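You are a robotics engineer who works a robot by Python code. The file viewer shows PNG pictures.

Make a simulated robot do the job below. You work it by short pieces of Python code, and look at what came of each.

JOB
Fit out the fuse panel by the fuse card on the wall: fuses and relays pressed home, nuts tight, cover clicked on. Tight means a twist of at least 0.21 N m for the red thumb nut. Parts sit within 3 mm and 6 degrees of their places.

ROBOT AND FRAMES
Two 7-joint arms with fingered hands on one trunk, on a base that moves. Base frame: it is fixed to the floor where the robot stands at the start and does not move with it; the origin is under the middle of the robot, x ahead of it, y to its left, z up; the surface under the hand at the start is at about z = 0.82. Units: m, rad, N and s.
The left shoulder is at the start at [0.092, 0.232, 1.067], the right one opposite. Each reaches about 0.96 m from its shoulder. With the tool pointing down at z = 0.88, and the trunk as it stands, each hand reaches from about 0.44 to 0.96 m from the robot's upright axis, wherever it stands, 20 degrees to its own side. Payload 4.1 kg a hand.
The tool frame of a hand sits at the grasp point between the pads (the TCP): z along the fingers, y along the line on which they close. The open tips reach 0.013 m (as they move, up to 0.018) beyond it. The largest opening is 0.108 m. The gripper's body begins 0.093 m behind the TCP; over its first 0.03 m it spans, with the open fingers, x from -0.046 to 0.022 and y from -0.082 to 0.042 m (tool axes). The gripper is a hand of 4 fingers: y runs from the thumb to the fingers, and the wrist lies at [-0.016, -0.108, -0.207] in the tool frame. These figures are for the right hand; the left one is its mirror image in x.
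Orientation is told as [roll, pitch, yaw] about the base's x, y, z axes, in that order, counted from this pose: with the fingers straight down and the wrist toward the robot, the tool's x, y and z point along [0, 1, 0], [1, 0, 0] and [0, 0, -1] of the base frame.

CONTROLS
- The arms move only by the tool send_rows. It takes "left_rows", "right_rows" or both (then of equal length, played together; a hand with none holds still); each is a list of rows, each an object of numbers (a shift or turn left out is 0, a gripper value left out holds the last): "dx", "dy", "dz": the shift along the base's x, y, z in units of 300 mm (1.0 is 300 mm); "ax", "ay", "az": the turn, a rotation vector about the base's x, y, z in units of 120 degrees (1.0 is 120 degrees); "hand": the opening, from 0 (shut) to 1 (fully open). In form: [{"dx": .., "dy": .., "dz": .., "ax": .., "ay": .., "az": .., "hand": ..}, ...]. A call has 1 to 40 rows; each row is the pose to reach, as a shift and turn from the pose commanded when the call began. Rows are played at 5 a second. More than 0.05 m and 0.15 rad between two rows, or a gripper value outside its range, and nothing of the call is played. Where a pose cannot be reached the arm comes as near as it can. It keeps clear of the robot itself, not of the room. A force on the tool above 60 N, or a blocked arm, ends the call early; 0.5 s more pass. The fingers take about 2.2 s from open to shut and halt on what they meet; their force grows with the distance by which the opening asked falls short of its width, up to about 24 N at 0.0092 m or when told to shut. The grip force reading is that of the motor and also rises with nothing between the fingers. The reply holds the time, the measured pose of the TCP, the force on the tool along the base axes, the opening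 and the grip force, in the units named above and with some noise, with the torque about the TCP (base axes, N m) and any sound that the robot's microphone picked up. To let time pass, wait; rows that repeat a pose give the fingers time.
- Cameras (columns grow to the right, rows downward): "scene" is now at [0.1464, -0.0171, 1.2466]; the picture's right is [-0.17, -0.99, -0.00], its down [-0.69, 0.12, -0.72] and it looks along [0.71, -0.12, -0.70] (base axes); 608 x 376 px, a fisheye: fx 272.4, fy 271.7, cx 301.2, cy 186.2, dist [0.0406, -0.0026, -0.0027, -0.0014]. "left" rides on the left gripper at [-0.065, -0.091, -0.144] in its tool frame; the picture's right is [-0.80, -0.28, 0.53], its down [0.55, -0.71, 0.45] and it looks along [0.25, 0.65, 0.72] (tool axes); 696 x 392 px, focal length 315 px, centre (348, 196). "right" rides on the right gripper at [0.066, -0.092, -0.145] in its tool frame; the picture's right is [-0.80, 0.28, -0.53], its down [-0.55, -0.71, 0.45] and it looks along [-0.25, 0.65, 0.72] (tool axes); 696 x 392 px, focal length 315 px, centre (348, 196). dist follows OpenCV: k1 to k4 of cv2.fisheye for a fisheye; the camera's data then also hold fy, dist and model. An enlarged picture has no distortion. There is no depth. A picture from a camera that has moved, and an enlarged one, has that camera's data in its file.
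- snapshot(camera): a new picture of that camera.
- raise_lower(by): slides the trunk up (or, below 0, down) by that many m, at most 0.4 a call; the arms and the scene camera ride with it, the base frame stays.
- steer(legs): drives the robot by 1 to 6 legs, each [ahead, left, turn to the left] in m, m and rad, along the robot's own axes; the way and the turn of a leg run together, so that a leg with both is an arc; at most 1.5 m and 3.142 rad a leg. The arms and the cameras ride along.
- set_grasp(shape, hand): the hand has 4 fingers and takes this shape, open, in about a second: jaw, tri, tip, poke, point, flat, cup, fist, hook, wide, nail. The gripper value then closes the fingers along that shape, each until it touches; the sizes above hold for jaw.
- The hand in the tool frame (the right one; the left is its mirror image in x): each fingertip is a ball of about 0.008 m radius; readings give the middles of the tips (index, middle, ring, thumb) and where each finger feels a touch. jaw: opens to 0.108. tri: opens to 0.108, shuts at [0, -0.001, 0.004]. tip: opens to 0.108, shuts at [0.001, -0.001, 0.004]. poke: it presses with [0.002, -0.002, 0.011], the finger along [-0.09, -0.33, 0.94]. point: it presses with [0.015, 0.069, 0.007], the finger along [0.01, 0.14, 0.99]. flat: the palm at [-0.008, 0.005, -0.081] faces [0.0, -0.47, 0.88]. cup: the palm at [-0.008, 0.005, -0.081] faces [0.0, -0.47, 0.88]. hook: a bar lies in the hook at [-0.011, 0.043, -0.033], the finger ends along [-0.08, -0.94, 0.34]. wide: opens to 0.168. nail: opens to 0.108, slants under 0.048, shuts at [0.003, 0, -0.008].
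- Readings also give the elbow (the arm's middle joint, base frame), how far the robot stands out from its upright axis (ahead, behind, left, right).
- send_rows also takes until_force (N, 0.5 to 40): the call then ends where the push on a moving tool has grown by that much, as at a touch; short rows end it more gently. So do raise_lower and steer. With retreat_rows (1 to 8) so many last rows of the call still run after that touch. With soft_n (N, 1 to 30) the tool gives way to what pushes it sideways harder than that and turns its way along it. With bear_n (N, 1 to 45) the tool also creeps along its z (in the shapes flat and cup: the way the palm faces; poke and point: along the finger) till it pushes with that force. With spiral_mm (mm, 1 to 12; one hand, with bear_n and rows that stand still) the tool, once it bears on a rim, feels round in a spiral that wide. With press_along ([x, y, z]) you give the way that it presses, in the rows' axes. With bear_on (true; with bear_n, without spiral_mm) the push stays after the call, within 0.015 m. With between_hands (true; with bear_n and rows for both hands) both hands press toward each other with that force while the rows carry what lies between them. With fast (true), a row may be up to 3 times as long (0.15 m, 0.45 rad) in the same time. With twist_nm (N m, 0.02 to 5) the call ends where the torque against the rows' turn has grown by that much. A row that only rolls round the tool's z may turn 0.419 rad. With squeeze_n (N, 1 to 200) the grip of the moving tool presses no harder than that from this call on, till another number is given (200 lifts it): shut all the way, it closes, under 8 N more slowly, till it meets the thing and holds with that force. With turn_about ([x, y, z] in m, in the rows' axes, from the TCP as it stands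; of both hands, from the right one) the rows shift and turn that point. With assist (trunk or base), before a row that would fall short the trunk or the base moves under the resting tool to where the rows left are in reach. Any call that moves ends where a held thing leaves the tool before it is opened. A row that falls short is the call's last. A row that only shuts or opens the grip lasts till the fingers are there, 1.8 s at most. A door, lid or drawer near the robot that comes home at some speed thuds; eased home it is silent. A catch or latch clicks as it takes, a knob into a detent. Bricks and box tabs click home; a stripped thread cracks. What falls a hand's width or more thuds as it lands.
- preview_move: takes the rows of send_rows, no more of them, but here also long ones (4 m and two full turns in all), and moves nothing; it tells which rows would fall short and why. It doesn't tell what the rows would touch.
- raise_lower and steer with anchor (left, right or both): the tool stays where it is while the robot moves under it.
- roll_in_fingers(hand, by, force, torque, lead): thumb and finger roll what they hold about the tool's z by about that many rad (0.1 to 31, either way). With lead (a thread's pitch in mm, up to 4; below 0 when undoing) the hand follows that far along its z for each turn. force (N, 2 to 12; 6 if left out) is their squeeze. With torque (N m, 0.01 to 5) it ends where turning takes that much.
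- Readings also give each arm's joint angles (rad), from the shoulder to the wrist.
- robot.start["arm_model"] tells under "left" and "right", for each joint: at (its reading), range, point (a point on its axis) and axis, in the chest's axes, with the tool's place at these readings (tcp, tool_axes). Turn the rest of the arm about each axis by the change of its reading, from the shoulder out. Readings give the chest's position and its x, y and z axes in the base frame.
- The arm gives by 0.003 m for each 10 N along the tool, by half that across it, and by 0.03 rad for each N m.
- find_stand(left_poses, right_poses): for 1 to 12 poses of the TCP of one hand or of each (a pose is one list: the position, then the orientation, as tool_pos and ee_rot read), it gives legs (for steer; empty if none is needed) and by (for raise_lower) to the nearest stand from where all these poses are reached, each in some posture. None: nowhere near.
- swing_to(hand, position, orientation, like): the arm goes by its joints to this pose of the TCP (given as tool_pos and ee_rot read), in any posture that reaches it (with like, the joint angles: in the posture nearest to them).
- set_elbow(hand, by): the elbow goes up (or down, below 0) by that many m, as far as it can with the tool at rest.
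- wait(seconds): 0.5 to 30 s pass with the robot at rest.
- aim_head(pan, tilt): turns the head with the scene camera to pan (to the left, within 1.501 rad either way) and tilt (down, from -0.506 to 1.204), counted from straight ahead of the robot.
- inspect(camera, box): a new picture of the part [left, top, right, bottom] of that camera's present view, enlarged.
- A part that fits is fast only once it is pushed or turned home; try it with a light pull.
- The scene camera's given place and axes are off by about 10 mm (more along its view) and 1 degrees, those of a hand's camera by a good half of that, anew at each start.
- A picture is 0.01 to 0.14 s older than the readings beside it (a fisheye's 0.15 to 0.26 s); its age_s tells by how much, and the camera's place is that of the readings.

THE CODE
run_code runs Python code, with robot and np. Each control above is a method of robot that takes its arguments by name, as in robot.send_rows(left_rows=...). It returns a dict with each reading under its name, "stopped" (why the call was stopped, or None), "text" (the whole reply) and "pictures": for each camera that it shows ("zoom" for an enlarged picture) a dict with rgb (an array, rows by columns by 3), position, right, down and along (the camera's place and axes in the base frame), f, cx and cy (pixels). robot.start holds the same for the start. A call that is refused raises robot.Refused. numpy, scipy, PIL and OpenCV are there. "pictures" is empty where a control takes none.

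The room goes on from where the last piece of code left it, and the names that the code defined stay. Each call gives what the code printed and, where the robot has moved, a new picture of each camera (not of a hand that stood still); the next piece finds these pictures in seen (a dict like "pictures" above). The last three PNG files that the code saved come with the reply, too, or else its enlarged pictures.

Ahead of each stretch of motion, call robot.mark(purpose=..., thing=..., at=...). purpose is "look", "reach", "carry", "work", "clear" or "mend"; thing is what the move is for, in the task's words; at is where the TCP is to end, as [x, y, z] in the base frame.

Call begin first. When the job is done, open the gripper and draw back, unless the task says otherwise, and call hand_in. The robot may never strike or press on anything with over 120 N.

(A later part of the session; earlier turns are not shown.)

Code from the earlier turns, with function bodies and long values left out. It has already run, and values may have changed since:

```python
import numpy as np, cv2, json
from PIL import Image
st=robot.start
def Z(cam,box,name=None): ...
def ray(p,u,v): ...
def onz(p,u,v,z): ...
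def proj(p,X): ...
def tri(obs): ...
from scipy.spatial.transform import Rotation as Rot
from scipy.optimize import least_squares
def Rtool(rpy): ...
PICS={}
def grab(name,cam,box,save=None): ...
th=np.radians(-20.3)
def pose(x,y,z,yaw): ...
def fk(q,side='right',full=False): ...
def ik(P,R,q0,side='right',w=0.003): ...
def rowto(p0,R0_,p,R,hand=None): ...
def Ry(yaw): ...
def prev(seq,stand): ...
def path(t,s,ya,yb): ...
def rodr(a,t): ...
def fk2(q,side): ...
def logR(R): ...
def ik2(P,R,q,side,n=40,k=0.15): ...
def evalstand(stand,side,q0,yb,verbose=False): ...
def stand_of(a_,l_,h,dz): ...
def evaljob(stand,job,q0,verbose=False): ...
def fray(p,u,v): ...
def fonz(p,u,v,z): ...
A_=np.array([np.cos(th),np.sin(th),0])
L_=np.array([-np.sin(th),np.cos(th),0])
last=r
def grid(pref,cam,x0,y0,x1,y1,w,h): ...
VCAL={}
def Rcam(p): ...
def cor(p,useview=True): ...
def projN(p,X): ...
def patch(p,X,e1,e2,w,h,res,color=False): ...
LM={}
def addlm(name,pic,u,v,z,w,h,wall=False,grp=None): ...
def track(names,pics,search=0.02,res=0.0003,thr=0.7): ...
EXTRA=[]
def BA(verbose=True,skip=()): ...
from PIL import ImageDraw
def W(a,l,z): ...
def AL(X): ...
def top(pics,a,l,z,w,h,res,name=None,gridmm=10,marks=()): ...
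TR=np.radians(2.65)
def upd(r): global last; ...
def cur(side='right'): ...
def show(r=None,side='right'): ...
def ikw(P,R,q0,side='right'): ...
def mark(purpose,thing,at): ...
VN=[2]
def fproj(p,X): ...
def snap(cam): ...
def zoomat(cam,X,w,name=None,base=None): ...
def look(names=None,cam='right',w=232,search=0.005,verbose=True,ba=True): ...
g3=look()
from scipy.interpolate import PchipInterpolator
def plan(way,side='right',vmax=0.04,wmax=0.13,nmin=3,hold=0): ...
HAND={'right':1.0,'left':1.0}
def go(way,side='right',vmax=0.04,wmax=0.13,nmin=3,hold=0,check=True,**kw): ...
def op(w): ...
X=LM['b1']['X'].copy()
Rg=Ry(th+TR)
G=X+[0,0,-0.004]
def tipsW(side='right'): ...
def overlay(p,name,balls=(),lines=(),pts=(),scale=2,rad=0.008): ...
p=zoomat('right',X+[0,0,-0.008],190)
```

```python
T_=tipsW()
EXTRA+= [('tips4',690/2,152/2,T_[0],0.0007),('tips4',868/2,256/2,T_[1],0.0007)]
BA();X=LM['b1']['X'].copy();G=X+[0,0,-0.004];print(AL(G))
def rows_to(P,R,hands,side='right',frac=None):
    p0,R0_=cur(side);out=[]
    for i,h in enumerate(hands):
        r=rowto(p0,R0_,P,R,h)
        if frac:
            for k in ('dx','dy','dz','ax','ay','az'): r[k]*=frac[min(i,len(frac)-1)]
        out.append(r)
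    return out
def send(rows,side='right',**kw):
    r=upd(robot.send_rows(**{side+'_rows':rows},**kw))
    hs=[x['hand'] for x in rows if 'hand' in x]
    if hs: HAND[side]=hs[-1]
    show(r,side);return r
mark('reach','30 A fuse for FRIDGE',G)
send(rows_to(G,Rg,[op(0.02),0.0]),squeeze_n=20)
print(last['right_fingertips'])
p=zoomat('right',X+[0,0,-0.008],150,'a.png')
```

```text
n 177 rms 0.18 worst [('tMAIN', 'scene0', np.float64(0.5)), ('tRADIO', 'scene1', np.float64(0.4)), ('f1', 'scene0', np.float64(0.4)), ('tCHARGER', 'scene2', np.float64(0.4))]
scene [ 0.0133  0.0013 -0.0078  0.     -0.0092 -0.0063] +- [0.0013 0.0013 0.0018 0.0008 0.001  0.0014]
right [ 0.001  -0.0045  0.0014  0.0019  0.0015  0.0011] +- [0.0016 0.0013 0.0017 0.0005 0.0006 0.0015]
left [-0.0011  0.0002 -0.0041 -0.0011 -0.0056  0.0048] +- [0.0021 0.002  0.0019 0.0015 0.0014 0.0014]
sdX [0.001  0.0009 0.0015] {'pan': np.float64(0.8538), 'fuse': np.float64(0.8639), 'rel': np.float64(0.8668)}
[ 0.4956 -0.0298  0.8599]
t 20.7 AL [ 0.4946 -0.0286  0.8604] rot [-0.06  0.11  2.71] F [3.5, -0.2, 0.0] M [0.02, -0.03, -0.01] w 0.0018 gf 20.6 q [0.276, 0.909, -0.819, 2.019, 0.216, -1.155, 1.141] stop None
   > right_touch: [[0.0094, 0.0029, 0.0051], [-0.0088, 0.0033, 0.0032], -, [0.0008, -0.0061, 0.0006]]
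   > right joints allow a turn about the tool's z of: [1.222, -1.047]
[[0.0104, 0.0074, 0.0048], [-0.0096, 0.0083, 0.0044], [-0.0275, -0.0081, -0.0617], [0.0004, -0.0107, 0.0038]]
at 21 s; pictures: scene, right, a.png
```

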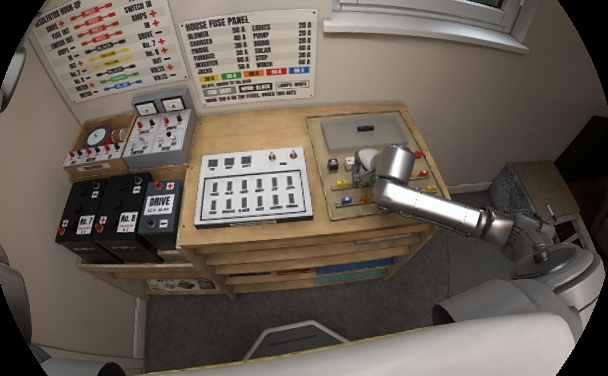

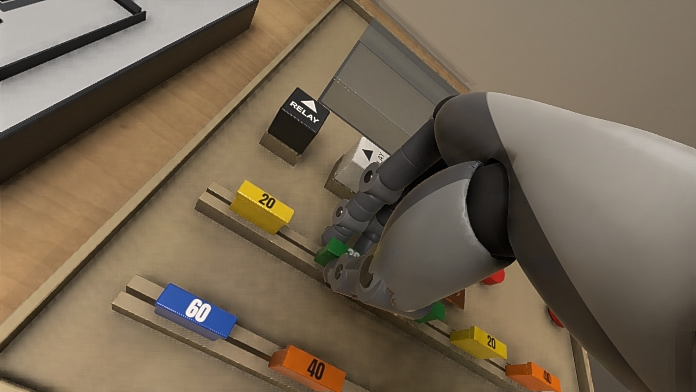

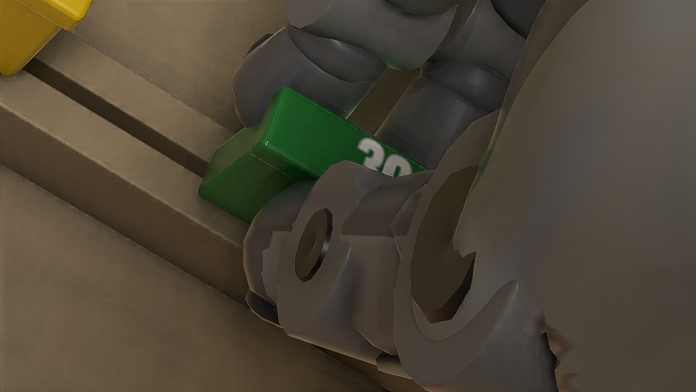

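```python
LM['b1']['gone']=True
# socket centres, tied to the printed labels so that they follow the calibration
def sockets():
    zp=LM['tMAIN']['X'][2];S={}
    for k,(pic,uv) in SOCKREF.items(): S[k]=onz(cor(PICS[pic]),*uv,zp)
    return S
print(AL(LM['tFRIDGE']['X']))
off=AL(LM['tFRIDGE']['X'])-np.array([0.4948,0.4071,0.8524])
S0=W(0.5203+off[0],0.4083+off[1],LM['tMAIN']['X'][2])
P,R=cur();Rp=Ry(th+np.pi/2)
tgt=S0+Rp@[0,0.002,0]+[0,0,0.05]
mark('carry','30 A fuse to FRIDGE',tgt)
go([(P+[0,0,0.025],R,None,0.012),(P+[0,0,0.06]+0.03*L_,Ry(th+TR+0.1),None),(tgt+[0,0,0.025]-0.05*L_,Ry(th+np.pi/2-0.1),None),(tgt,Rp,None,0.03)])
print(AL(tgt),last['right_fingertips'])
P,R=cur()
p=zoomat('right',P+[0,0,-0.02],200,'a.png');p=zoomat('scene',P+[0,0,-0.02],50,'b.png')
```

```text
[0.4936 0.4079 0.8538]
t 25.5 AL [0.5189 0.4107 0.9038] rot [ 0.46 -0.11 89.4 ] F [-0.3, -0.3, 0.3] M [0.0, 0.01, -0.02] w 0.0012 gf 20.7 q [1.093, 0.281, -1.216, 1.354, 1.29, -0.871, -0.29] stop None
   > right_touch: [[0.0075, 0.0024, 0.0036], [-0.0099, 0.0017, 0.0021], -, [0.0006, -0.0054, 0.0023]]
   > right joints allow a turn about the tool's z of: [2.269, -0.698]
[0.5191 0.4111 0.9038] [[0.0064, 0.0083, 0.005], [-0.0102, 0.007, 0.0039], [-0.0268, -0.0045, -0.071], [0.0007, -0.0096, 0.003]]
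at 26 s; pictures: scene, right, a.png, b.png
```

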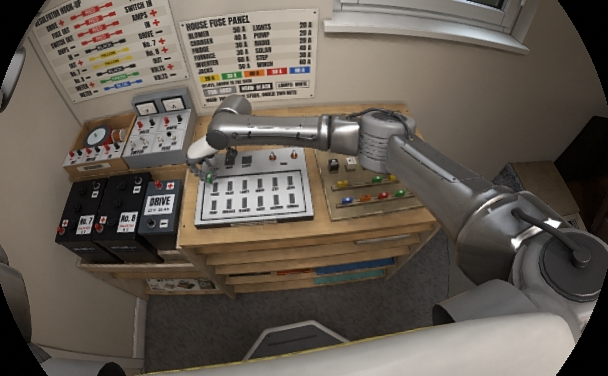

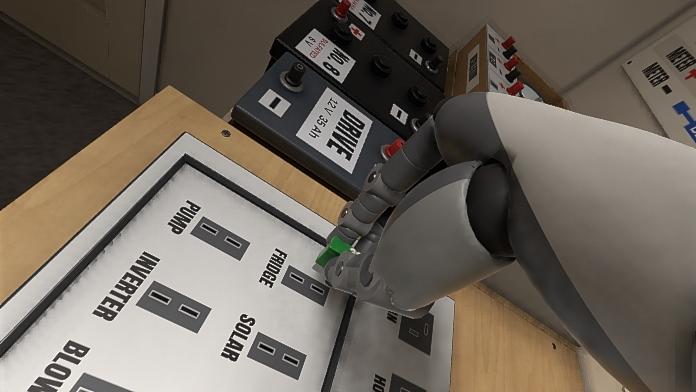

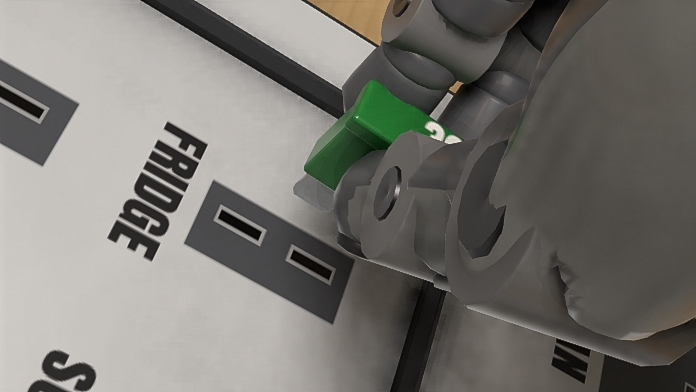

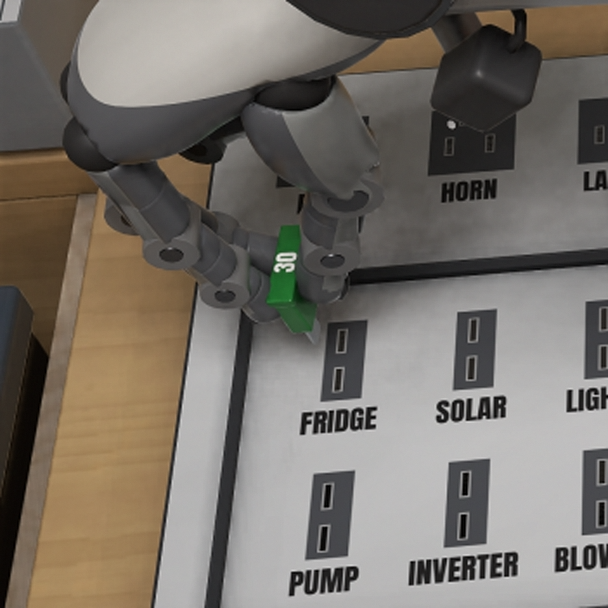

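```python
g5=look(['tFRIDGE','tSOLAR','tPUMP','tINVERTER','tBLOWER','tLIGHTS','tHORN'],w=260)
print(VCAL[PICS[g5[0]]['view']],AL(LM['tFRIDGE']['X']))
def looks(names=None,w=70):
    VN[0]+=1;view=f'scene{VN[0]}';b=snap('scene');got=[]
    names=names or [k for k in LM if LM[k]['grp']=='pan']
    for k in names:
        X=LM[k]['X']
        if any(60<proj(cor(PICS[n]),X)[0]<548 and 60<proj(cor(PICS[n]),X)[1]<548 for n in got): continue
        p=zoomat('scene',X,w,base=b);p['view']=view;n=f'{view}_{len(got)}';PICS[n]=p;got.append(n)
    track(names,got,search=0.004,thr=0.9,res=0.0003);print(view,[k for k in names if view in LM[k]['obs']]);return got
gs=looks();BA(2)
P,R=cur()
ph=zoomat('right',P+[0,0,-0.015]-0.006*A_,116);ph['view']=PICS[g5[0]]['view']
ps=zoomat('scene',P+[0,0,-0.015],30);ps['view']=PICS[gs[0]]['view']
print(ph['f'],ps['f'])
overlay(ph,'a.png');overlay(ps,'b.png')
top(g5,0.50,0.385,LM['tMAIN']['X'][2],0.05,0.07,0.00015,'c.png',5);
```

```text
right5 4 pics; matched ['tFRIDGE', 'tSOLAR', 'tPUMP', 'tINVERTER']
n 181 rms 0.18 worst [('tMAIN', 'scene0', np.float64(0.5)), ('tRADIO', 'scene1', np.float64(0.5)), ('tCHARGER', 'scene2', np.float64(0.4)), ('tFURNACE', 'scene2', np.float64(0.4))]
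scene [ 0.0132  0.0013 -0.0072 -0.0003 -0.0095 -0.007 ] +- [0.0012 0.0013 0.0015 0.0007 0.0009 0.0009]
right [ 0.0008 -0.0044  0.0019  0.0019  0.0013  0.0004] +- [0.0015 0.0012 0.0013 0.0005 0.0005 0.0009]
left [-0.001   0.0003 -0.0036 -0.0016 -0.0057  0.0043] +- [0.002  0.002  0.0017 0.0013 0.0013 0.0011]
sdX [0.0007 0.0006 0.0011] {'pan': np.float64(0.8545), 'fuse': np.float64(0.8645), 'rel': np.float64(0.8675)}
[-0.0001  0.0001  0.     -0.0001 -0.0001 -0.0001] [0.4936 0.4083 0.8545]
scene6 ['tHORN', 'tLAMPS', 'tMAIN', 'tFRIDGE', 'tSOLAR', 'tLIGHTS', 'tWINCH', 'tSTEP', 'tJACKS', 'tPUMP', 'tINVERTER', 'tBLOWER', 'tRADIO', 'tCHARGER', 'tFURNACE']
n 196 rms 0.19 worst [('tMAIN', 'scene0', np.float64(0.5)), ('tLAMPS', 'scene0', np.float64(0.5)), ('tHORN', 'scene6', np.float64(0.5)), ('tINVERTER', 'scene6', np.float64(0.5))]
scene [ 0.0131  0.0017 -0.0069 -0.0003 -0.0095 -0.007 ] +- [0.0011 0.0012 0.0014 0.0007 0.0009 0.0009]
right [ 0.0008 -0.0044  0.0019  0.0019  0.0013  0.0003] +- [0.0014 0.0012 0.0013 0.0005 0.0005 0.0009]
left [-0.0009  0.0004 -0.0036 -0.0017 -0.0057  0.0043] +- [0.002  0.002  0.0017 0.0012 0.0013 0.0011]
left0 [ 0.0004 -0.0013 -0.0004  0.0003  0.      0.0003]
left2 [-0.0001  0.0004  0.0001 -0.      0.     -0.0001]
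right0 [ 0.0009 -0.0015 -0.0004  0.0002  0.0002  0.0004]
right2 [ 0.0003 -0.      0.     -0.0002  0.      0.    ]
right3 [ 0.0005  0.0006 -0.0001 -0.0002  0.0003 -0.0004]
right4 [-0.001  -0.0002  0.      0.0004 -0.0004  0.0003]
right5 [-0.0002  0.0001  0.0001 -0.0001 -0.0001 -0.0001]
scene0 [ 0.0001  0.0002 -0.001   0.0002 -0.0001  0.0002]
scene1 [ 0.0019 -0.     -0.0027  0.0002  0.0003 -0.0001]
scene2 [-0.0002  0.0002  0.0016 -0.      0.0001 -0.0001]
scene6 [ 0.0001  0.0002 -0.0007 -0.0001 -0.      0.    ]
sdX [0.0007 0.0006 0.0011] {'pan': np.float64(0.8545), 'fuse': np.float64(0.8646), 'rel': np.float64(0.8675)}
1887.5 2268.1
at 26 s; pictures: a.png, b.png, c.png
```

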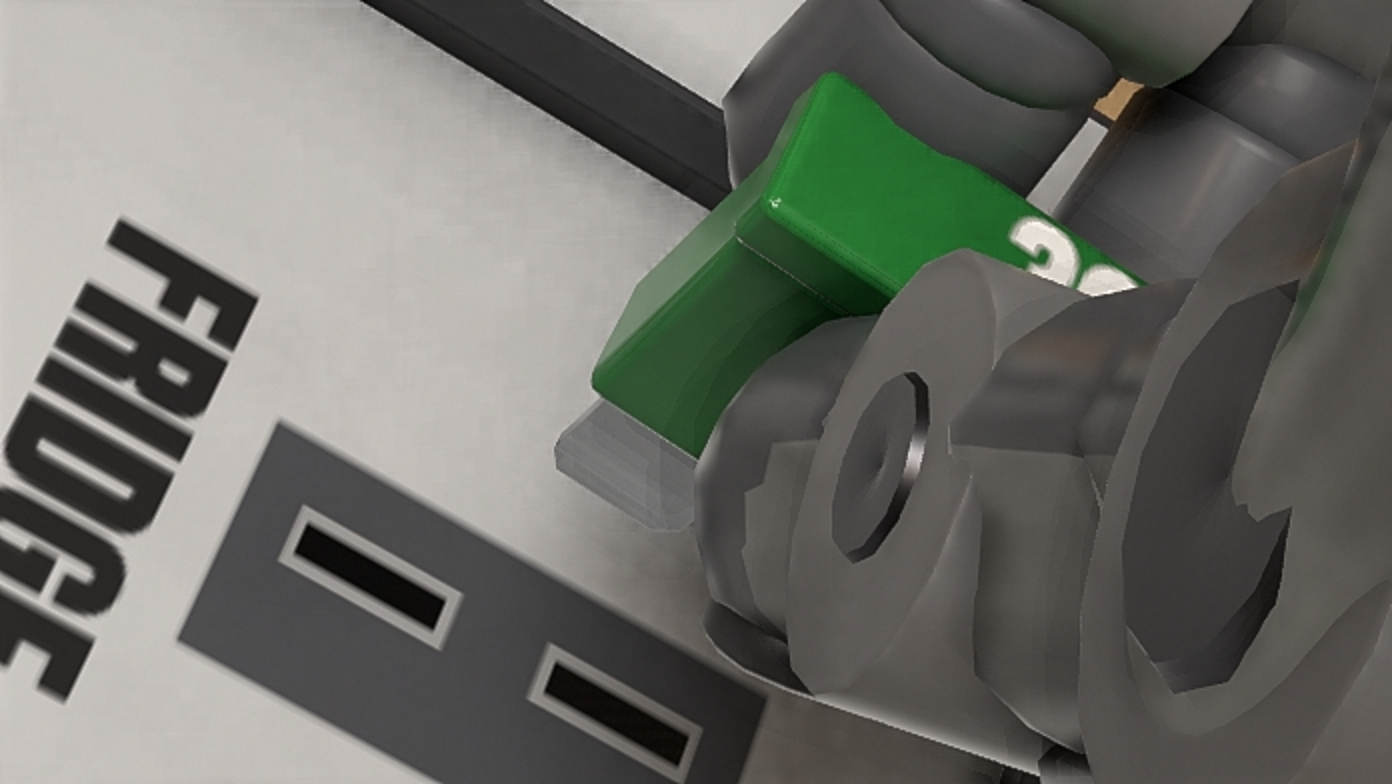

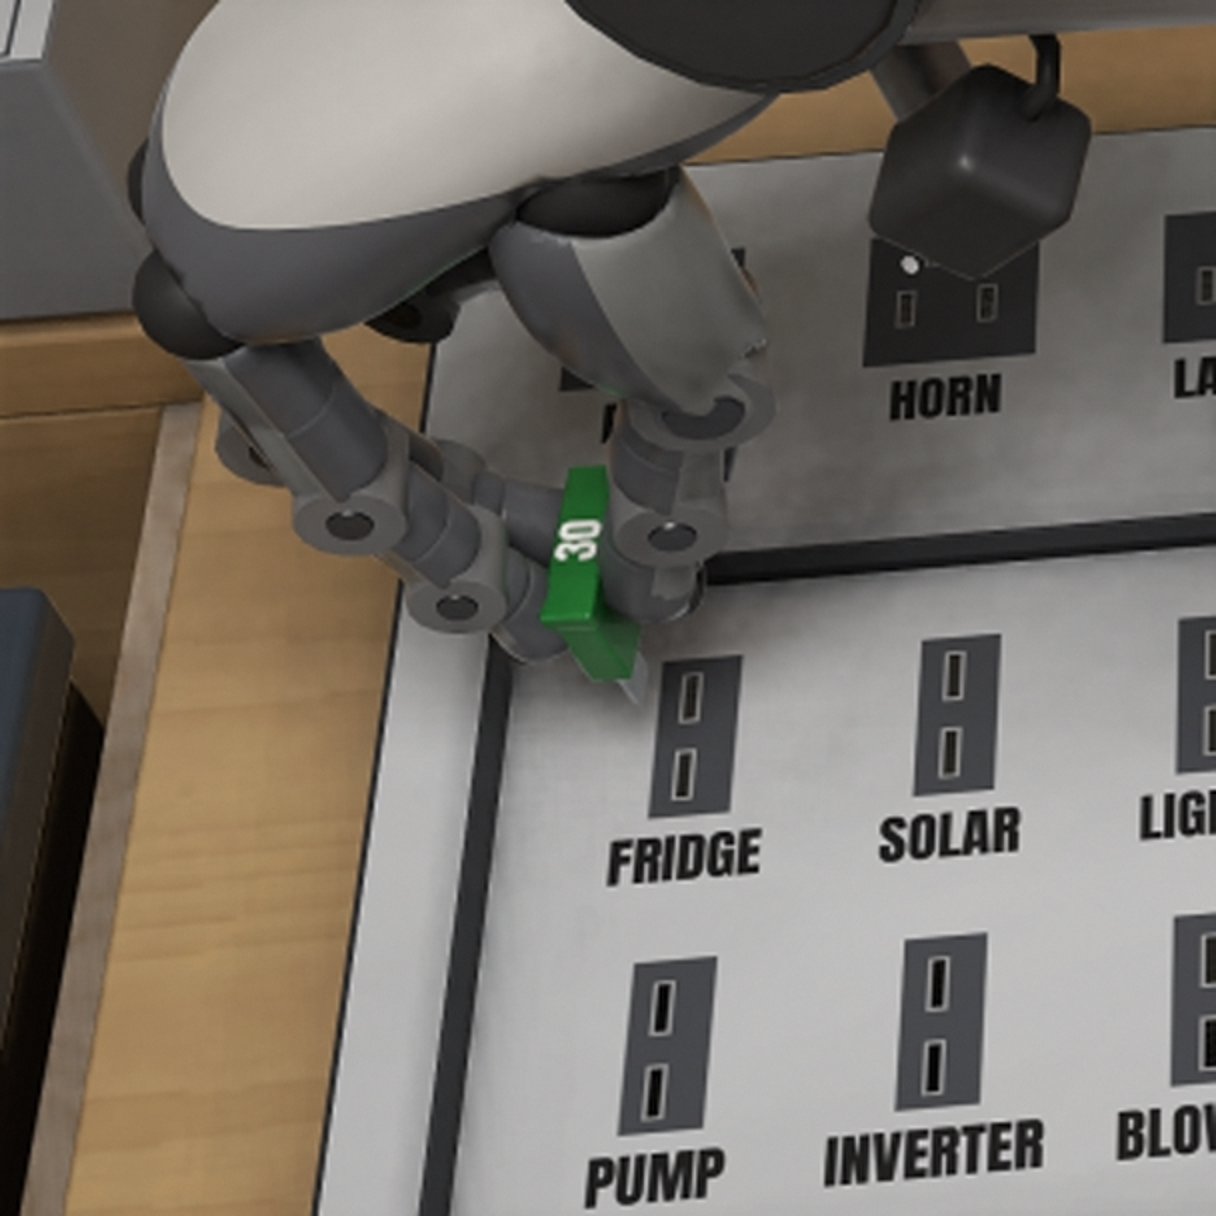

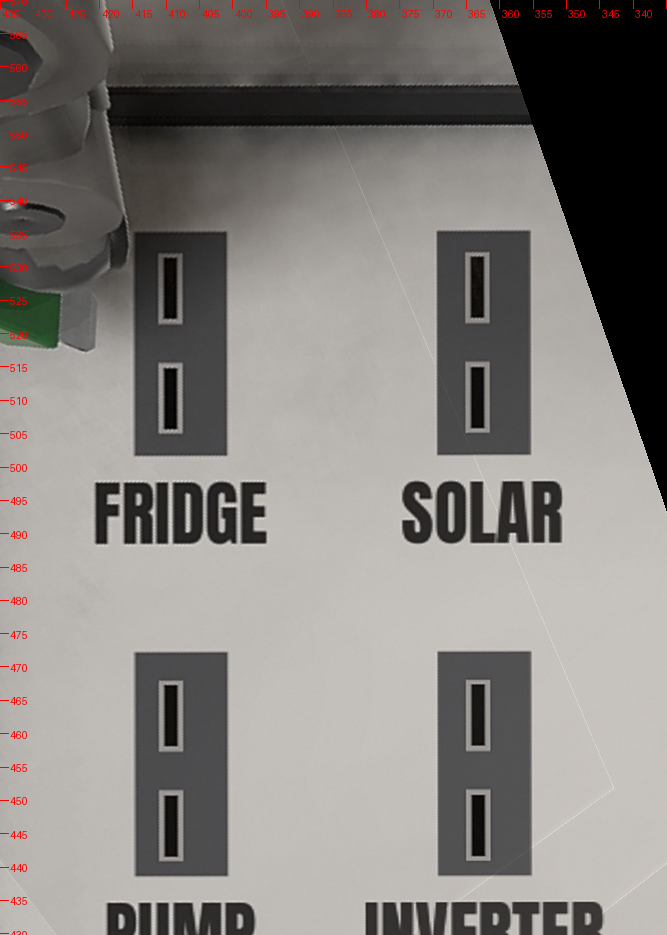

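```python
ZP=LM['tMAIN']['X'][2]
SOCK={}
for i,k in enumerate(['FRIDGE','SOLAR','LIGHTS','WINCH','STEP','JACKS']): SOCK[k]=W(0.5186+0.00012*i,0.40938-0.046*i,ZP)
for i,k in enumerate(['PUMP','INVERTER','BLOWER','RADIO','CHARGER','FURNACE']): SOCK[k]=W(0.4545+0.00012*i,0.4093-0.046*i,ZP)
# fuse size from the tray view
pt=cor(PICS['tips4']);Xb=LM['b1']['X'];Rf=Ry(th+TR)
for n,uv in dict(a=(587,222),b=(553,312),c=(895,416)).items(): print(n,Rf.T@(onz(pt,uv[0]/2,uv[1]/2,Xb[2])-Xb))
for n,uv in dict(d=(438,392),e=(718,568),g=(530,327)).items():
    o,d=ray(pt,uv[0]/2,uv[1]/2);o=Rf.T@(o-Xb);d=Rf.T@d
    print(n,[o+d*(y-o[1])/d[1] for y in (-0.0035,-0.004,-0.0045)])
for n,(a,b) in dict(pp=((830,72),(541,621)),pm=((773,204),(592,618)),bp=((637,287),(592,682)),bm=((592,384),(632,677)),tip=((556,460),(638,703))).items():
    Xx,e=tri([(cor(ph),a[0]/2,a[1]/2),(cor(ps),b[0]/2,b[1]/2)]);print(n,R.T@(Xx-P)*1000,e)
```

```text
a [0.0153 0.0033 0.    ]
b [ 0.0151 -0.0049  0.    ]
c [-0.0142  0.0036  0.    ]
d [array([ 0.0145, -0.0035,  0.0213]), array([ 0.0148, -0.004 ,  0.0204]), array([ 0.015 , -0.0045,  0.0195])]
e [array([-0.0141, -0.0035,  0.0222]), array([-0.0137, -0.004 ,  0.0213]), array([-0.0132, -0.0045,  0.0204])]
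g [array([ 0.0144, -0.0035,  0.0057]), array([ 0.0147, -0.004 ,  0.0049]), array([ 0.0149, -0.0045,  0.0041])]
pp [12.4412  7.6071 -3.468 ] [array([ 1.2, -0.6]), array([0.3, 0.3])]
pm [13.0129 -0.8111 -4.235 ] [array([-0.2,  0.1]), array([-0.1, -0. ])]
bp [10.1978  5.0851 17.7529] [array([ 3.6, -2.4]), array([1.1, 0.8])]
bm [11.1145 -2.0868 15.758 ] [array([ 2.6, -2. ]), array([0.8, 0.5])]
tip [ 6.9184  0.6516 29.2667] [array([ 4.3, -3.5]), array([1.5, 0.9])]
at 26 s; pictures: none, as the robot has not moved
```

```python
def fuse_edges():
    E=[]
    def box(x,y,z0,z1,cx=0):
        c=[(cx+x,y),(cx+x,-y),(cx-x,-y),(cx-x,y)]
        for i in range(4):
            a,b=c[i],c[(i+1)%4]
            E.extend([[(*a,z0),(*b,z0)],[(*a,z1),(*b,z1)],[(*a,z0),(*a,z1)]])
    box(0.015,0.0044,0,0.004);box(0.0144,0.004,0.004,0.0215)
    box(0.004,0.0005,0.0215,0.034,0.0082);box(0.004,0.0005,0.0215,0.034,-0.0082)
    return np.array(E)
FE=fuse_edges()
Ef=FE+[0,-0.0015,-0.004]
overlay(ph,'a.png',balls=tipsW(),lines=Ef@R.T+P);overlay(ps,'b.png',balls=tipsW(),lines=Ef@R.T+P)
print(R.T@(ph['position']-P),R.T@(cor(ph)['position']-P))
```

```text
[ 0.0646 -0.0893 -0.1453] [ 0.0623 -0.0896 -0.1453]
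at 26 s; pictures: a.png, b.png
```

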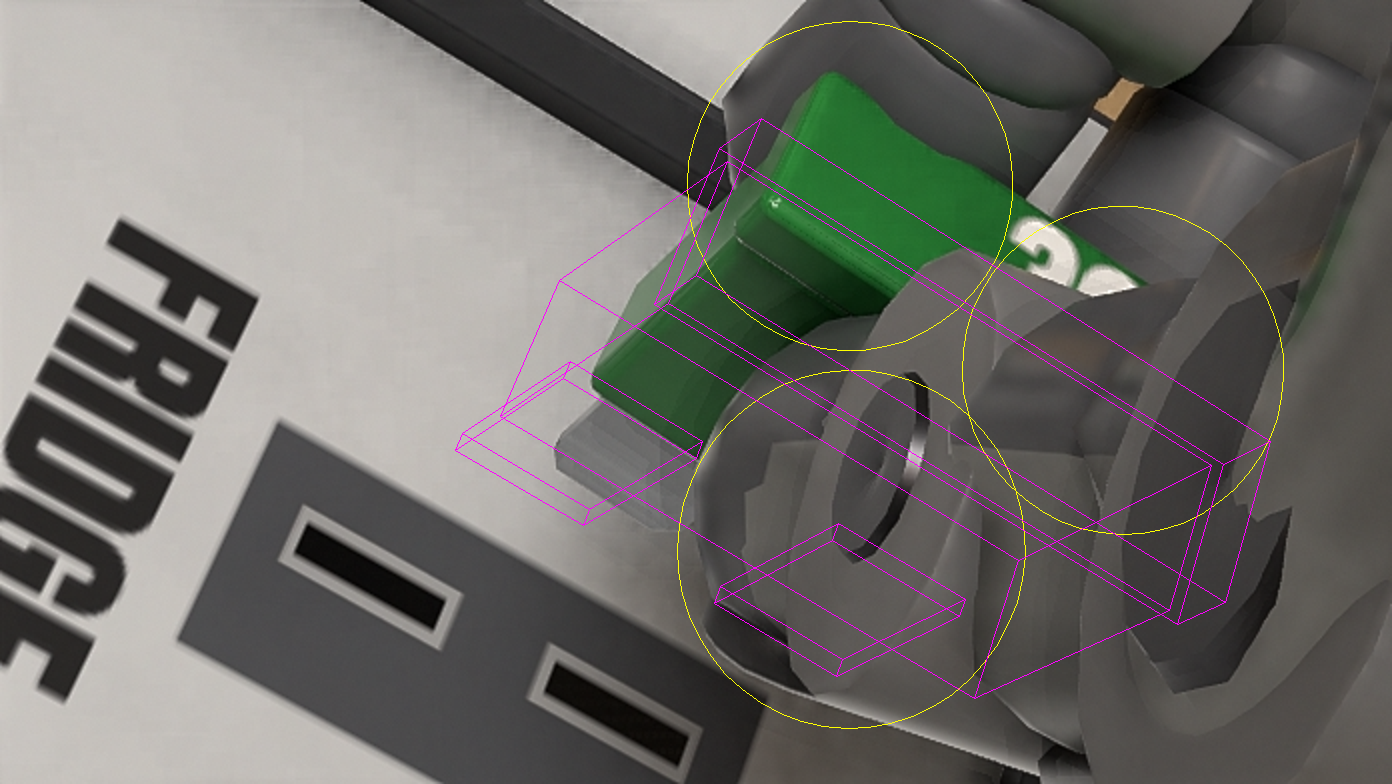

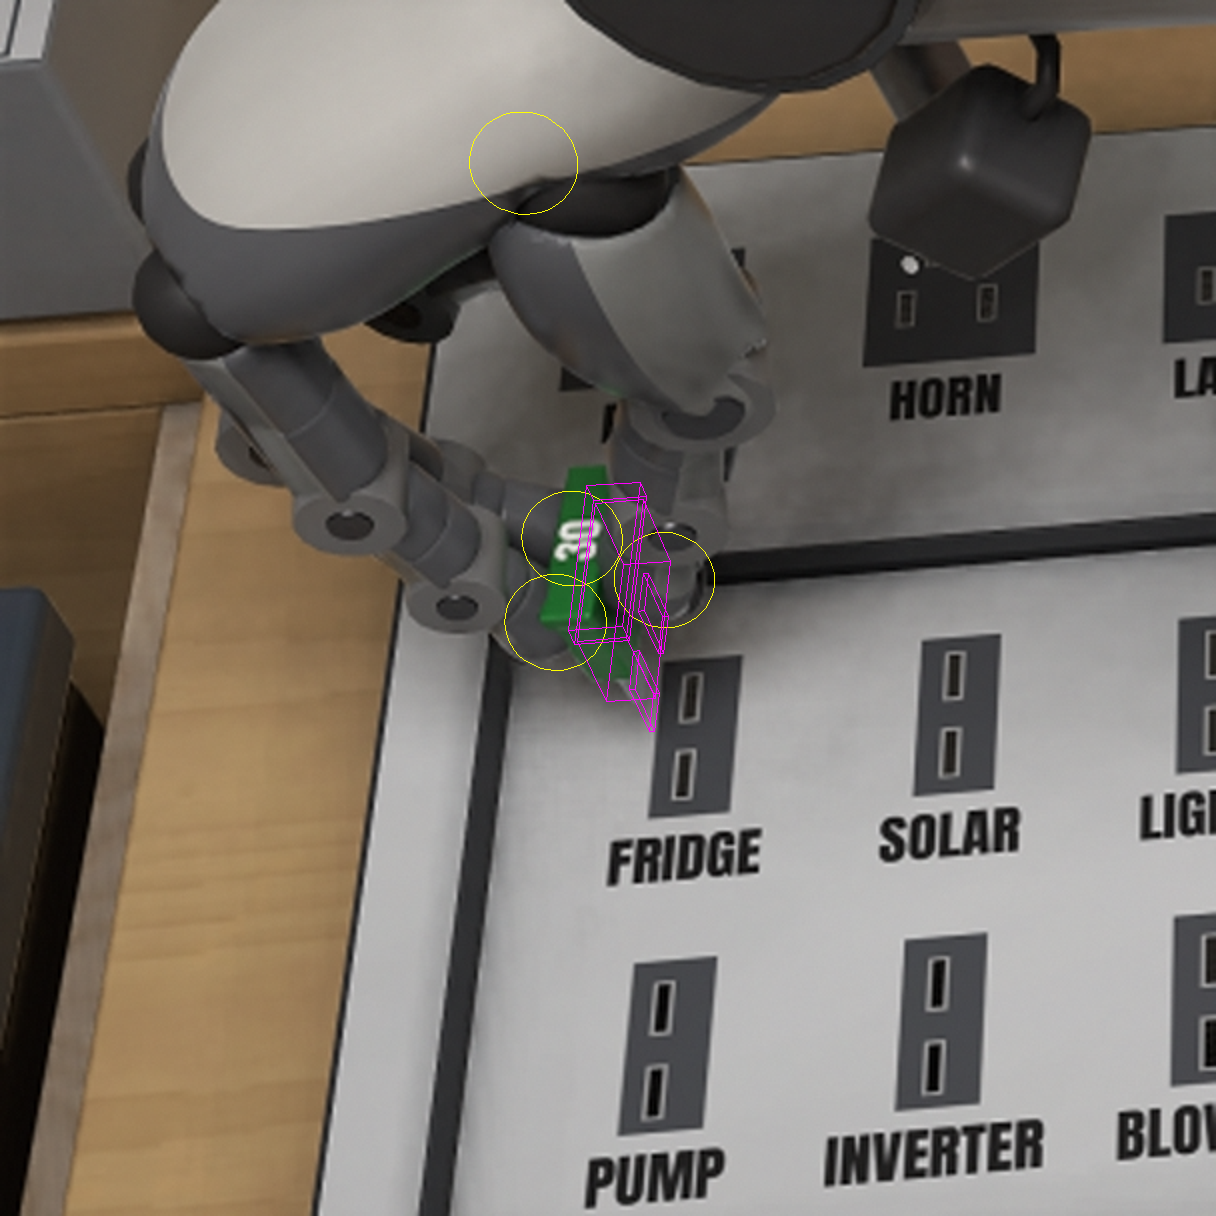

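```python
r=robot.snapshot(camera='right');print(r.keys());print(r['text'])
print(R.T@(r['pictures']['right']['position']-P),r['pictures']['right']['position'],ph['position'],PICS[g5[0]]['position'])
Rc=Rcam(ph);print(R.T@Rc)
print(Rtool(st['right_ee_rot']).T@Rcam(st['pictures']['right']),Rtool(st['right_ee_rot']).T@(st['pictures']['right']['position']-st['right_tool_pos']))
```

```text
dict_keys(['stopped', 'text', 'taken', 'pictures'])
taken
[ 0.0646 -0.0893 -0.1453] [0.538  0.1441 1.0494] [0.538  0.1441 1.0494] [0.538  0.1441 1.0494]
[[-0.7974 -0.5502 -0.2478]
 [ 0.2849 -0.7053  0.6492]
 [-0.5319  0.447   0.7192]]
[[-0.7973 -0.5497 -0.2494]
 [ 0.2838 -0.706   0.6488]
 [-0.5327  0.4465  0.7189]] [ 0.0648 -0.0919 -0.1439]
at 26 s; pictures: none, as the robot has not moved
```

```python
print(last['pictures'].keys())
for k,p in last['pictures'].items(): print(k,p['position'],p['age_s'])
print(seen['right']['position'],last['right_tool_pos'],last['right_ee_rot'])
for n in ('right3_0','tips4','R2t_00'): print(n,PICS[n]['position'])
RM=np.array([[-0.7974,-0.5500,-0.2485],[0.2843,-0.7057,0.6490],[-0.5323,0.4468,0.7190]]);U,S_,Vt=np.linalg.svd(RM);RM=U@Vt
for n,(al,rot) in {'right3_0':([0.4952,-0.0301,0.9629],[-0.06,-0.17,2.82]),'tips4':([0.4959,-0.0326,0.8587],[-0.17,0.11,2.71])}.items():
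    R_=Rtool(np.radians(rot)+[0,0,th]);print(n,R_.T@(PICS[n]['position']-W(*al)),Rot.from_matrix(R_.T@Rcam(PICS[n])@RM.T).as_rotvec())
R_=Rtool([0.003,0,-0.243]);print(R_.T@(PICS['R2t_00']['position']-[0.3715,-0.2543,1.3643]))
r=upd(robot.wait(seconds=0.5));show()
p=snap('right');P,R=cur();print(R.T@(p['position']-P),p['position'],last['right_fingertips'])
```

```text
dict_keys([])
[0.538  0.1441 1.0494] [0.6292, 0.2052, 0.9038] [0.008, -0.002, 1.206]
right3_0 [ 0.3865 -0.1107  1.1082]
tips4 [ 0.3848 -0.1117  1.0029]
R2t_00 [ 0.3007 -0.168   1.5101]
right3_0 [ 0.0648 -0.0908 -0.1456] [0.0006 0.0014 0.0027]
tips4 [ 0.0654 -0.0935 -0.1442] [0.001  0.0045 0.0007]
[ 0.0672 -0.0895 -0.1456]
t 26.0 AL [0.519  0.4109 0.9038] rot [ 0.57 -0.11 89.4 ] F [0.8, 0.0, 0.4] M [-0.03, 0.01, -0.01] w 0.0012 gf 20.1 q [1.093, 0.281, -1.216, 1.354, 1.29, -0.871, -0.29] stop None
   > right_mean force: [0.08, 0.15, 0.1]
   > right_touch: [[0.0071, 0.0025, 0.0044], [-0.0093, 0.0021, 0.0014], -, [0.0003, -0.0046, 0.0019]]
[ 0.0649 -0.0893 -0.1451] [0.5381 0.1442 1.0494] [[0.0064, 0.0083, 0.005], [-0.0102, 0.007, 0.0039], [-0.0268, -0.0045, -0.071], [0.0007, -0.0096, 0.003]]
at 26 s; pictures: scene
```

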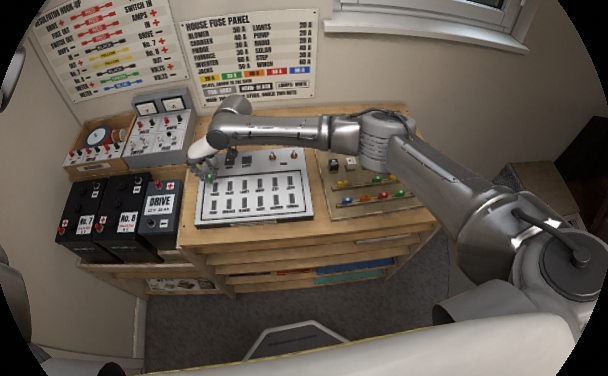

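```python
C0=np.array([0.066,-0.092,-0.145])
def handpose(p):
    R=Rcam(p)@RM.T;return p['position']-R@C0,R
_cur_read=cur
def cur(side='right'):
    if side!='right': return _cur_read(side)
    return handpose(snap('right'))
P4,R4=handpose(PICS['tips4'])
EXTRA[:]=[('tips4',690/2,152/2,P4+R4@[0.0091,0.021,0.0051],0.0007),('tips4',868/2,256/2,P4+R4@[-0.0089,0.0219,0.0038],0.0007)]
f0_=AL(LM['tFRIDGE']['X']);SOFF={k:SOCK[k]-LM['t'+k]['X'] for k in SOCK}
BA()
def resock():
    global ZP
    ZP=LM['tMAIN']['X'][2]
    d=np.mean([LM['t'+k]['X']+SOFF[k]-SOCK[k] for k in ('FRIDGE','SOLAR','PUMP','INVERTER')],0)
    for k in SOCK: SOCK[k]=SOCK[k]+d
    print('sockets moved',d,ZP)
resock()
def boxpts(x,y,z0,z1,cx=0,cy=0): return np.array([[cx+a*x,cy+b*y,z] for a in(1,-1) for b in(1,-1) for z in(z0,z1)])
def rbox(x,y,z0,z1,r=0.0005):
    c=r*0.59
    return np.r_[boxpts(x,y-c,z0+c,z1-c),boxpts(x-c,y,z0+c,z1-c),boxpts(x-c,y-c,z0,z1)]
FPARTS=[rbox(0.015,0.0044,0,0.004),rbox(0.0144,0.0040,0.003,0.0215)]
def sdpoly(poly,pts):
    h=cv2.convexHull(poly.astype(np.float32),returnPoints=False,clockwise=False).ravel();V=poly[h]
    E=np.roll(V,-1,0)-V;N=np.c_[E[:,1],-E[:,0]];N/=np.linalg.norm(N,axis=1,keepdims=True)+1e-12
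    if ((V.mean(0)-V)*N).sum(1).mean()>0: N=-N
    return (pts@N.T-(V*N).sum(1)).max(1)
HUE=dict(y=25,g=66,o=11,r=178,b=111,p=140)
def contour(p,col,X,rad=0.03):
    im=cv2.GaussianBlur(p['rgb'],(0,0),0.7);hsv=cv2.cvtColor(im,cv2.COLOR_RGB2HSV).astype(float)
    dh=np.abs((hsv[...,0]-HUE[col]+90)%180-90)
    m=((dh<14)&(hsv[...,1]>85)&(hsv[...,2]>22)).astype(np.uint8)
    pc=cor(p);c=proj(pc,X);rp=rad*p['f']/((X-pc['position'])@pc['along'])
    yy,xx=np.mgrid[:m.shape[0],:m.shape[1]];m&=(np.hypot(xx-c[0],yy-c[1])<rp).astype(np.uint8)
    m=cv2.morphologyEx(m,cv2.MORPH_OPEN,np.ones((3,3),np.uint8))
    cs,_=cv2.findContours(m,cv2.RETR_EXTERNAL,cv2.CHAIN_APPROX_NONE);cs=[c_[:,0,:] for c_ in cs if cv2.contourArea(c_)>60]
    cs.sort(key=lambda q:np.linalg.norm(q-c,axis=1).min()-0.02*len(q))
    return cs[0]+0.5
def fitpart(pics,col,P,R,x0,parts,sig=(0.003,0.003,0.003,0.15,0.15,0.1),rad=0.024,zc=0.008):
    data=[]
    for p in pics:
        pc=cor(p);c=contour(p,col,P+R@(x0[:3]+[0,0,0.01]),rad);c=c[::max(1,len(c)//250)]
        data.append((pc,c,((P-pc['position'])@pc['along'])/p['f']))
    def model(x): 
        Rr=Rot.from_rotvec(x[3:]).as_matrix();return [((B-[0,0,zc])@Rr.T+[0,0,zc]+x[:3])@R.T+P for B in parts]
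    def res(x): 
        M=model(x);return [(np.min([sdpoly(projN(pc,B),c) for B in M],0)+0.5)*s*1000 for pc,c,s in data]
    x=np.array(x0,float)
    for cs in (2.0,1.0,0.5,0.25):
        def f(x):
            out=[]
            for r,(pc,c,s) in zip(res(x),data):
                w=1/(0.15 if pc['cam']!='scene' else 0.3)/np.sqrt(len(r)/20)
                out.append(w*np.where(r>0,r/np.sqrt(np.sqrt(1+(r/(3*cs))**2)),r/np.sqrt(1+(r/cs)**2)))
            return np.r_[np.concatenate(out),(x-x0)/sig]
        x=least_squares(f,x,x_scale=[.001]*3+[.05]*3,diff_step=None).x
    Rr=Rot.from_rotvec(x[3:]).as_matrix();t=x[:3]+[0,0,zc]-Rr@[0,0,zc]
    print('fit top-centre mm',np.round(t*1000,2),'rot deg',np.round(np.degrees(x[3:]),1),'inliers',[round(float((np.abs(r)<0.35).mean()),2) for r in res(x)])
    return t,Rr,data
P,R=cur();print(AL(P))
t,Rr,data=fitpart([ph,ps],'g',P,R,np.array([0,-0.001,-0.004,0,0,0]),FPARTS)
def both(pa,pb,lines,name='a.png',pts=()):
    overlay(pa,'_a.png',lines=lines,pts=pts,scale=2);overlay(pb,'_b.png',lines=lines,pts=pts,scale=2)
    A=Image.open('_a.png').crop((250,0,1150,784));B=Image.open('_b.png').crop((258,216,958,1000))
    im=Image.new('RGB',(1600,784));im.paste(A,(0,0));im.paste(B,(900,0));import os;os.remove('_a.png');os.remove('_b.png');im.save(name)
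both(ph,ps,(FE@Rr.T+t)@R.T+P)
```

```text
n 196 rms 0.2 worst [('tMAIN', 'scene0', np.float64(0.6)), ('tLAMPS', 'scene0', np.float64(0.5)), ('tINVERTER', 'scene6', np.float64(0.5)), ('tHORN', 'scene6', np.float64(0.5))]
scene [ 0.0131  0.0023 -0.0058 -0.0004 -0.0081 -0.0051] +- [0.0011 0.0012 0.0014 0.0007 0.0009 0.0009]
right [ 0.0001 -0.0039  0.003   0.0008  0.0029  0.002 ] +- [0.0014 0.0012 0.0013 0.0005 0.0005 0.0009]
left [-0.0002  0.0009 -0.0025  0.0001 -0.005   0.0059] +- [0.002  0.002  0.0017 0.0012 0.0013 0.0011]
sdX [0.0007 0.0006 0.0011] {'pan': np.float64(0.852), 'fuse': np.float64(0.8621), 'rel': np.float64(0.865)}
sockets moved [ 0.0002 -0.0004 -0.0025] 0.8519846012731512
[0.5203 0.4136 0.904 ]
fit top-centre mm [-1.75  0.15 -0.78] rot deg [ 4.4 -4.8  4.9] inliers [0.34, 0.11]
at 26 s; pictures: a.png
```

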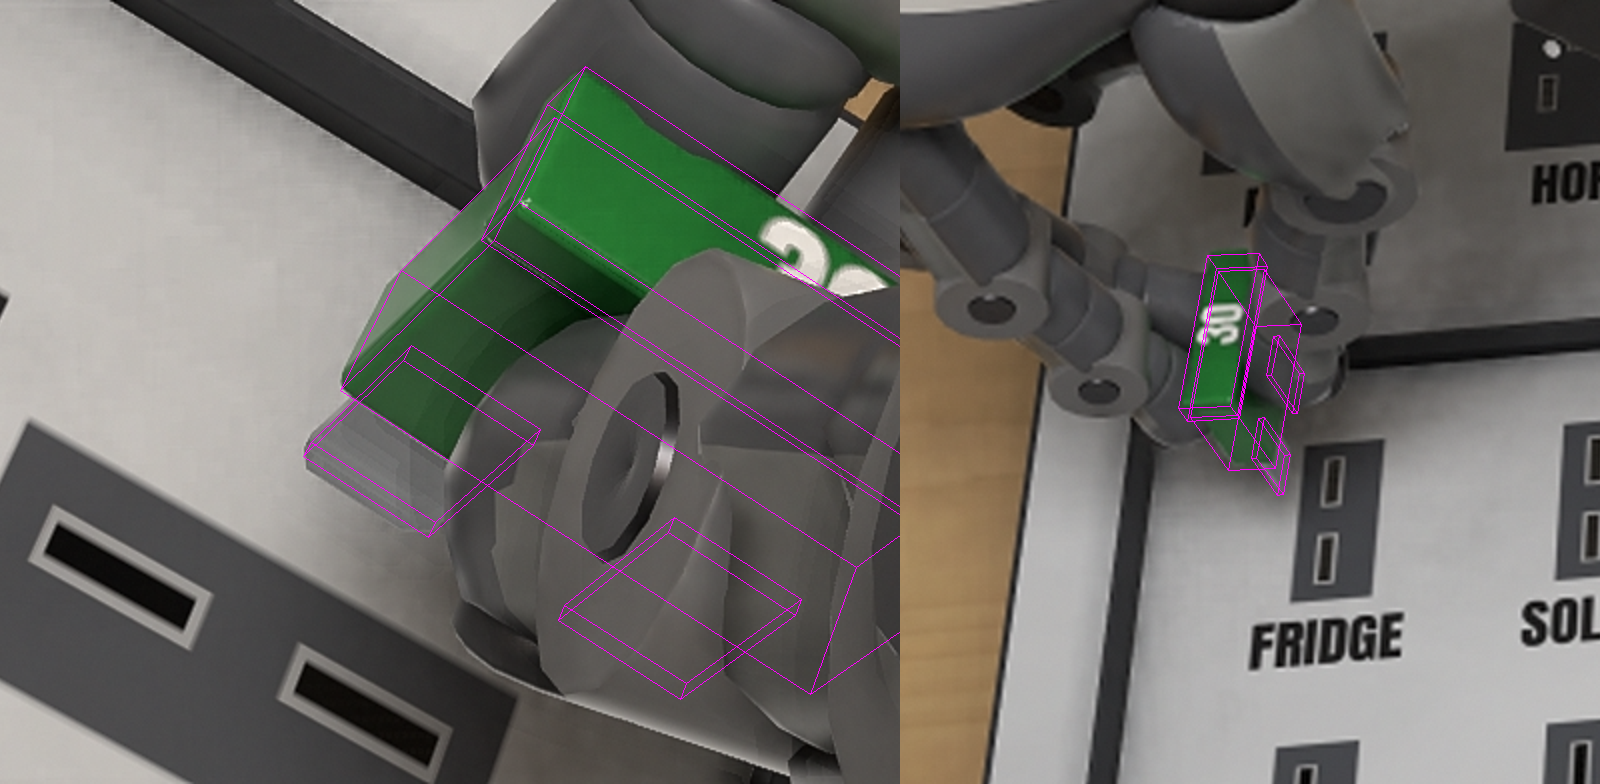

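```python
def contour(p,col,X,rad=0.03):
    im=cv2.GaussianBlur(p['rgb'].astype(np.float32),(0,0),0.6)
    im2=cv2.resize(im,None,fx=2,fy=2,interpolation=cv2.INTER_LINEAR)/255
    hsv=cv2.cvtColor(im2,cv2.COLOR_RGB2HSV)
    dh=np.abs((hsv[...,0]/2-HUE[col]+90)%180-90)
    smin=SMIN.get(col,0.22)
    m=((dh<DH.get(col,16))&(hsv[...,1]>smin)&(hsv[...,2]>0.08)).astype(np.uint8)
    pc=cor(p);c=proj(pc,X)*2;rp=2*rad*p['f']/((X-pc['position'])@pc['along'])
    yy,xx=np.mgrid[:m.shape[0],:m.shape[1]];m&=(np.hypot(xx-c[0],yy-c[1])<rp).astype(np.uint8)
    m=cv2.morphologyEx(m,cv2.MORPH_OPEN,np.ones((7,7),np.uint8))
    cs,_=cv2.findContours(m,cv2.RETR_EXTERNAL,cv2.CHAIN_APPROX_NONE);cs=[c_[:,0,:] for c_ in cs if cv2.contourArea(c_)>240]
    cs.sort(key=lambda q:np.linalg.norm(q-c,axis=1).min()-0.05*len(q))
    return (cs[0]+0.5)/2
SMIN=dict(g=0.2,b=0.3,r=0.35,o=0.35,y=0.35);DH=dict(g=25,b=12,r=10,o=8,y=9)
def bestpic(names,X):
    return min(names,key=lambda n:np.linalg.norm((proj(cor(PICS[n]),X)-np.array(PICS[n]['rgb'].shape[1::-1])/2)/PICS[n]['rgb'].shape[1::-1]))
Xb=LM['b1']['X'];Rf=Ry(th+TR)
pp=[PICS[bestpic(g3,Xb)],PICS['tips4'],PICS['s3'],PICS[bestpic([n for n in PICS if n.startswith('S2t_')],Xb)]]
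dat=[(cor(p),contour(p,'g',Xb-[0,0,0.01],0.024)[::4]) for p in pp]
def mk(x): return [rbox(x[4],x[5],0,x[6]),rbox(x[7],x[8],0.003,x[9])]
def f(x):
    Rr=Ry(th+TR+x[3]);out=[]
    for pc,c in dat:
        s=np.linalg.norm(Xb-pc['position'])/pc['f']*1000
        r=(np.min([sdpoly(projN(pc,B@Rr.T+Xb+x[:3]),c) for B in mk(x)],0)+0.25)*s
        out.append(r/np.sqrt(1+(r/0.3)**2)/np.sqrt(len(r)))
    return np.r_[np.concatenate(out),(x-x0)*20]
x0=np.array([0,0,0,0,0.015,0.0044,0.004,0.0144,0.004,0.0215]);s=least_squares(f,x0,x_scale=0.001);print(s.x*1000)
def drawc(p,c,lines,box=None,scale=2):
    overlay(p,'_t.png',lines=lines,scale=scale);im=Image.open('_t.png').copy();import os;os.remove('_t.png');d=ImageDraw.Draw(im)
    for q in c: d.point(tuple(q*scale),fill=(0,255,255))
    m=(c.min(0)+c.max(0))/2*scale;h=box or 200
    return im.crop((int(m[0]-h),int(m[1]-h),int(m[0]+h),int(m[1]+h)))
ims=[drawc(p,d[1],[],260) for p,d in zip(pp[:3],dat)]+[drawc(p,contour(p,'g',P-[0,0,0.006],0.024),[],260) for p in (ph,ps)]
im=Image.new('RGB',(1560,1040))
for i,k in enumerate(ims): im.paste(k,(520*(i%3),520*(i//3)))
im.save('a.png')
```

```text
[-0.2486  0.1677 -0.2943  0.2021 15.1359  4.4116  3.5101 14.0301  3.3375 22.0777]
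at 26 s; pictures: a.png
```

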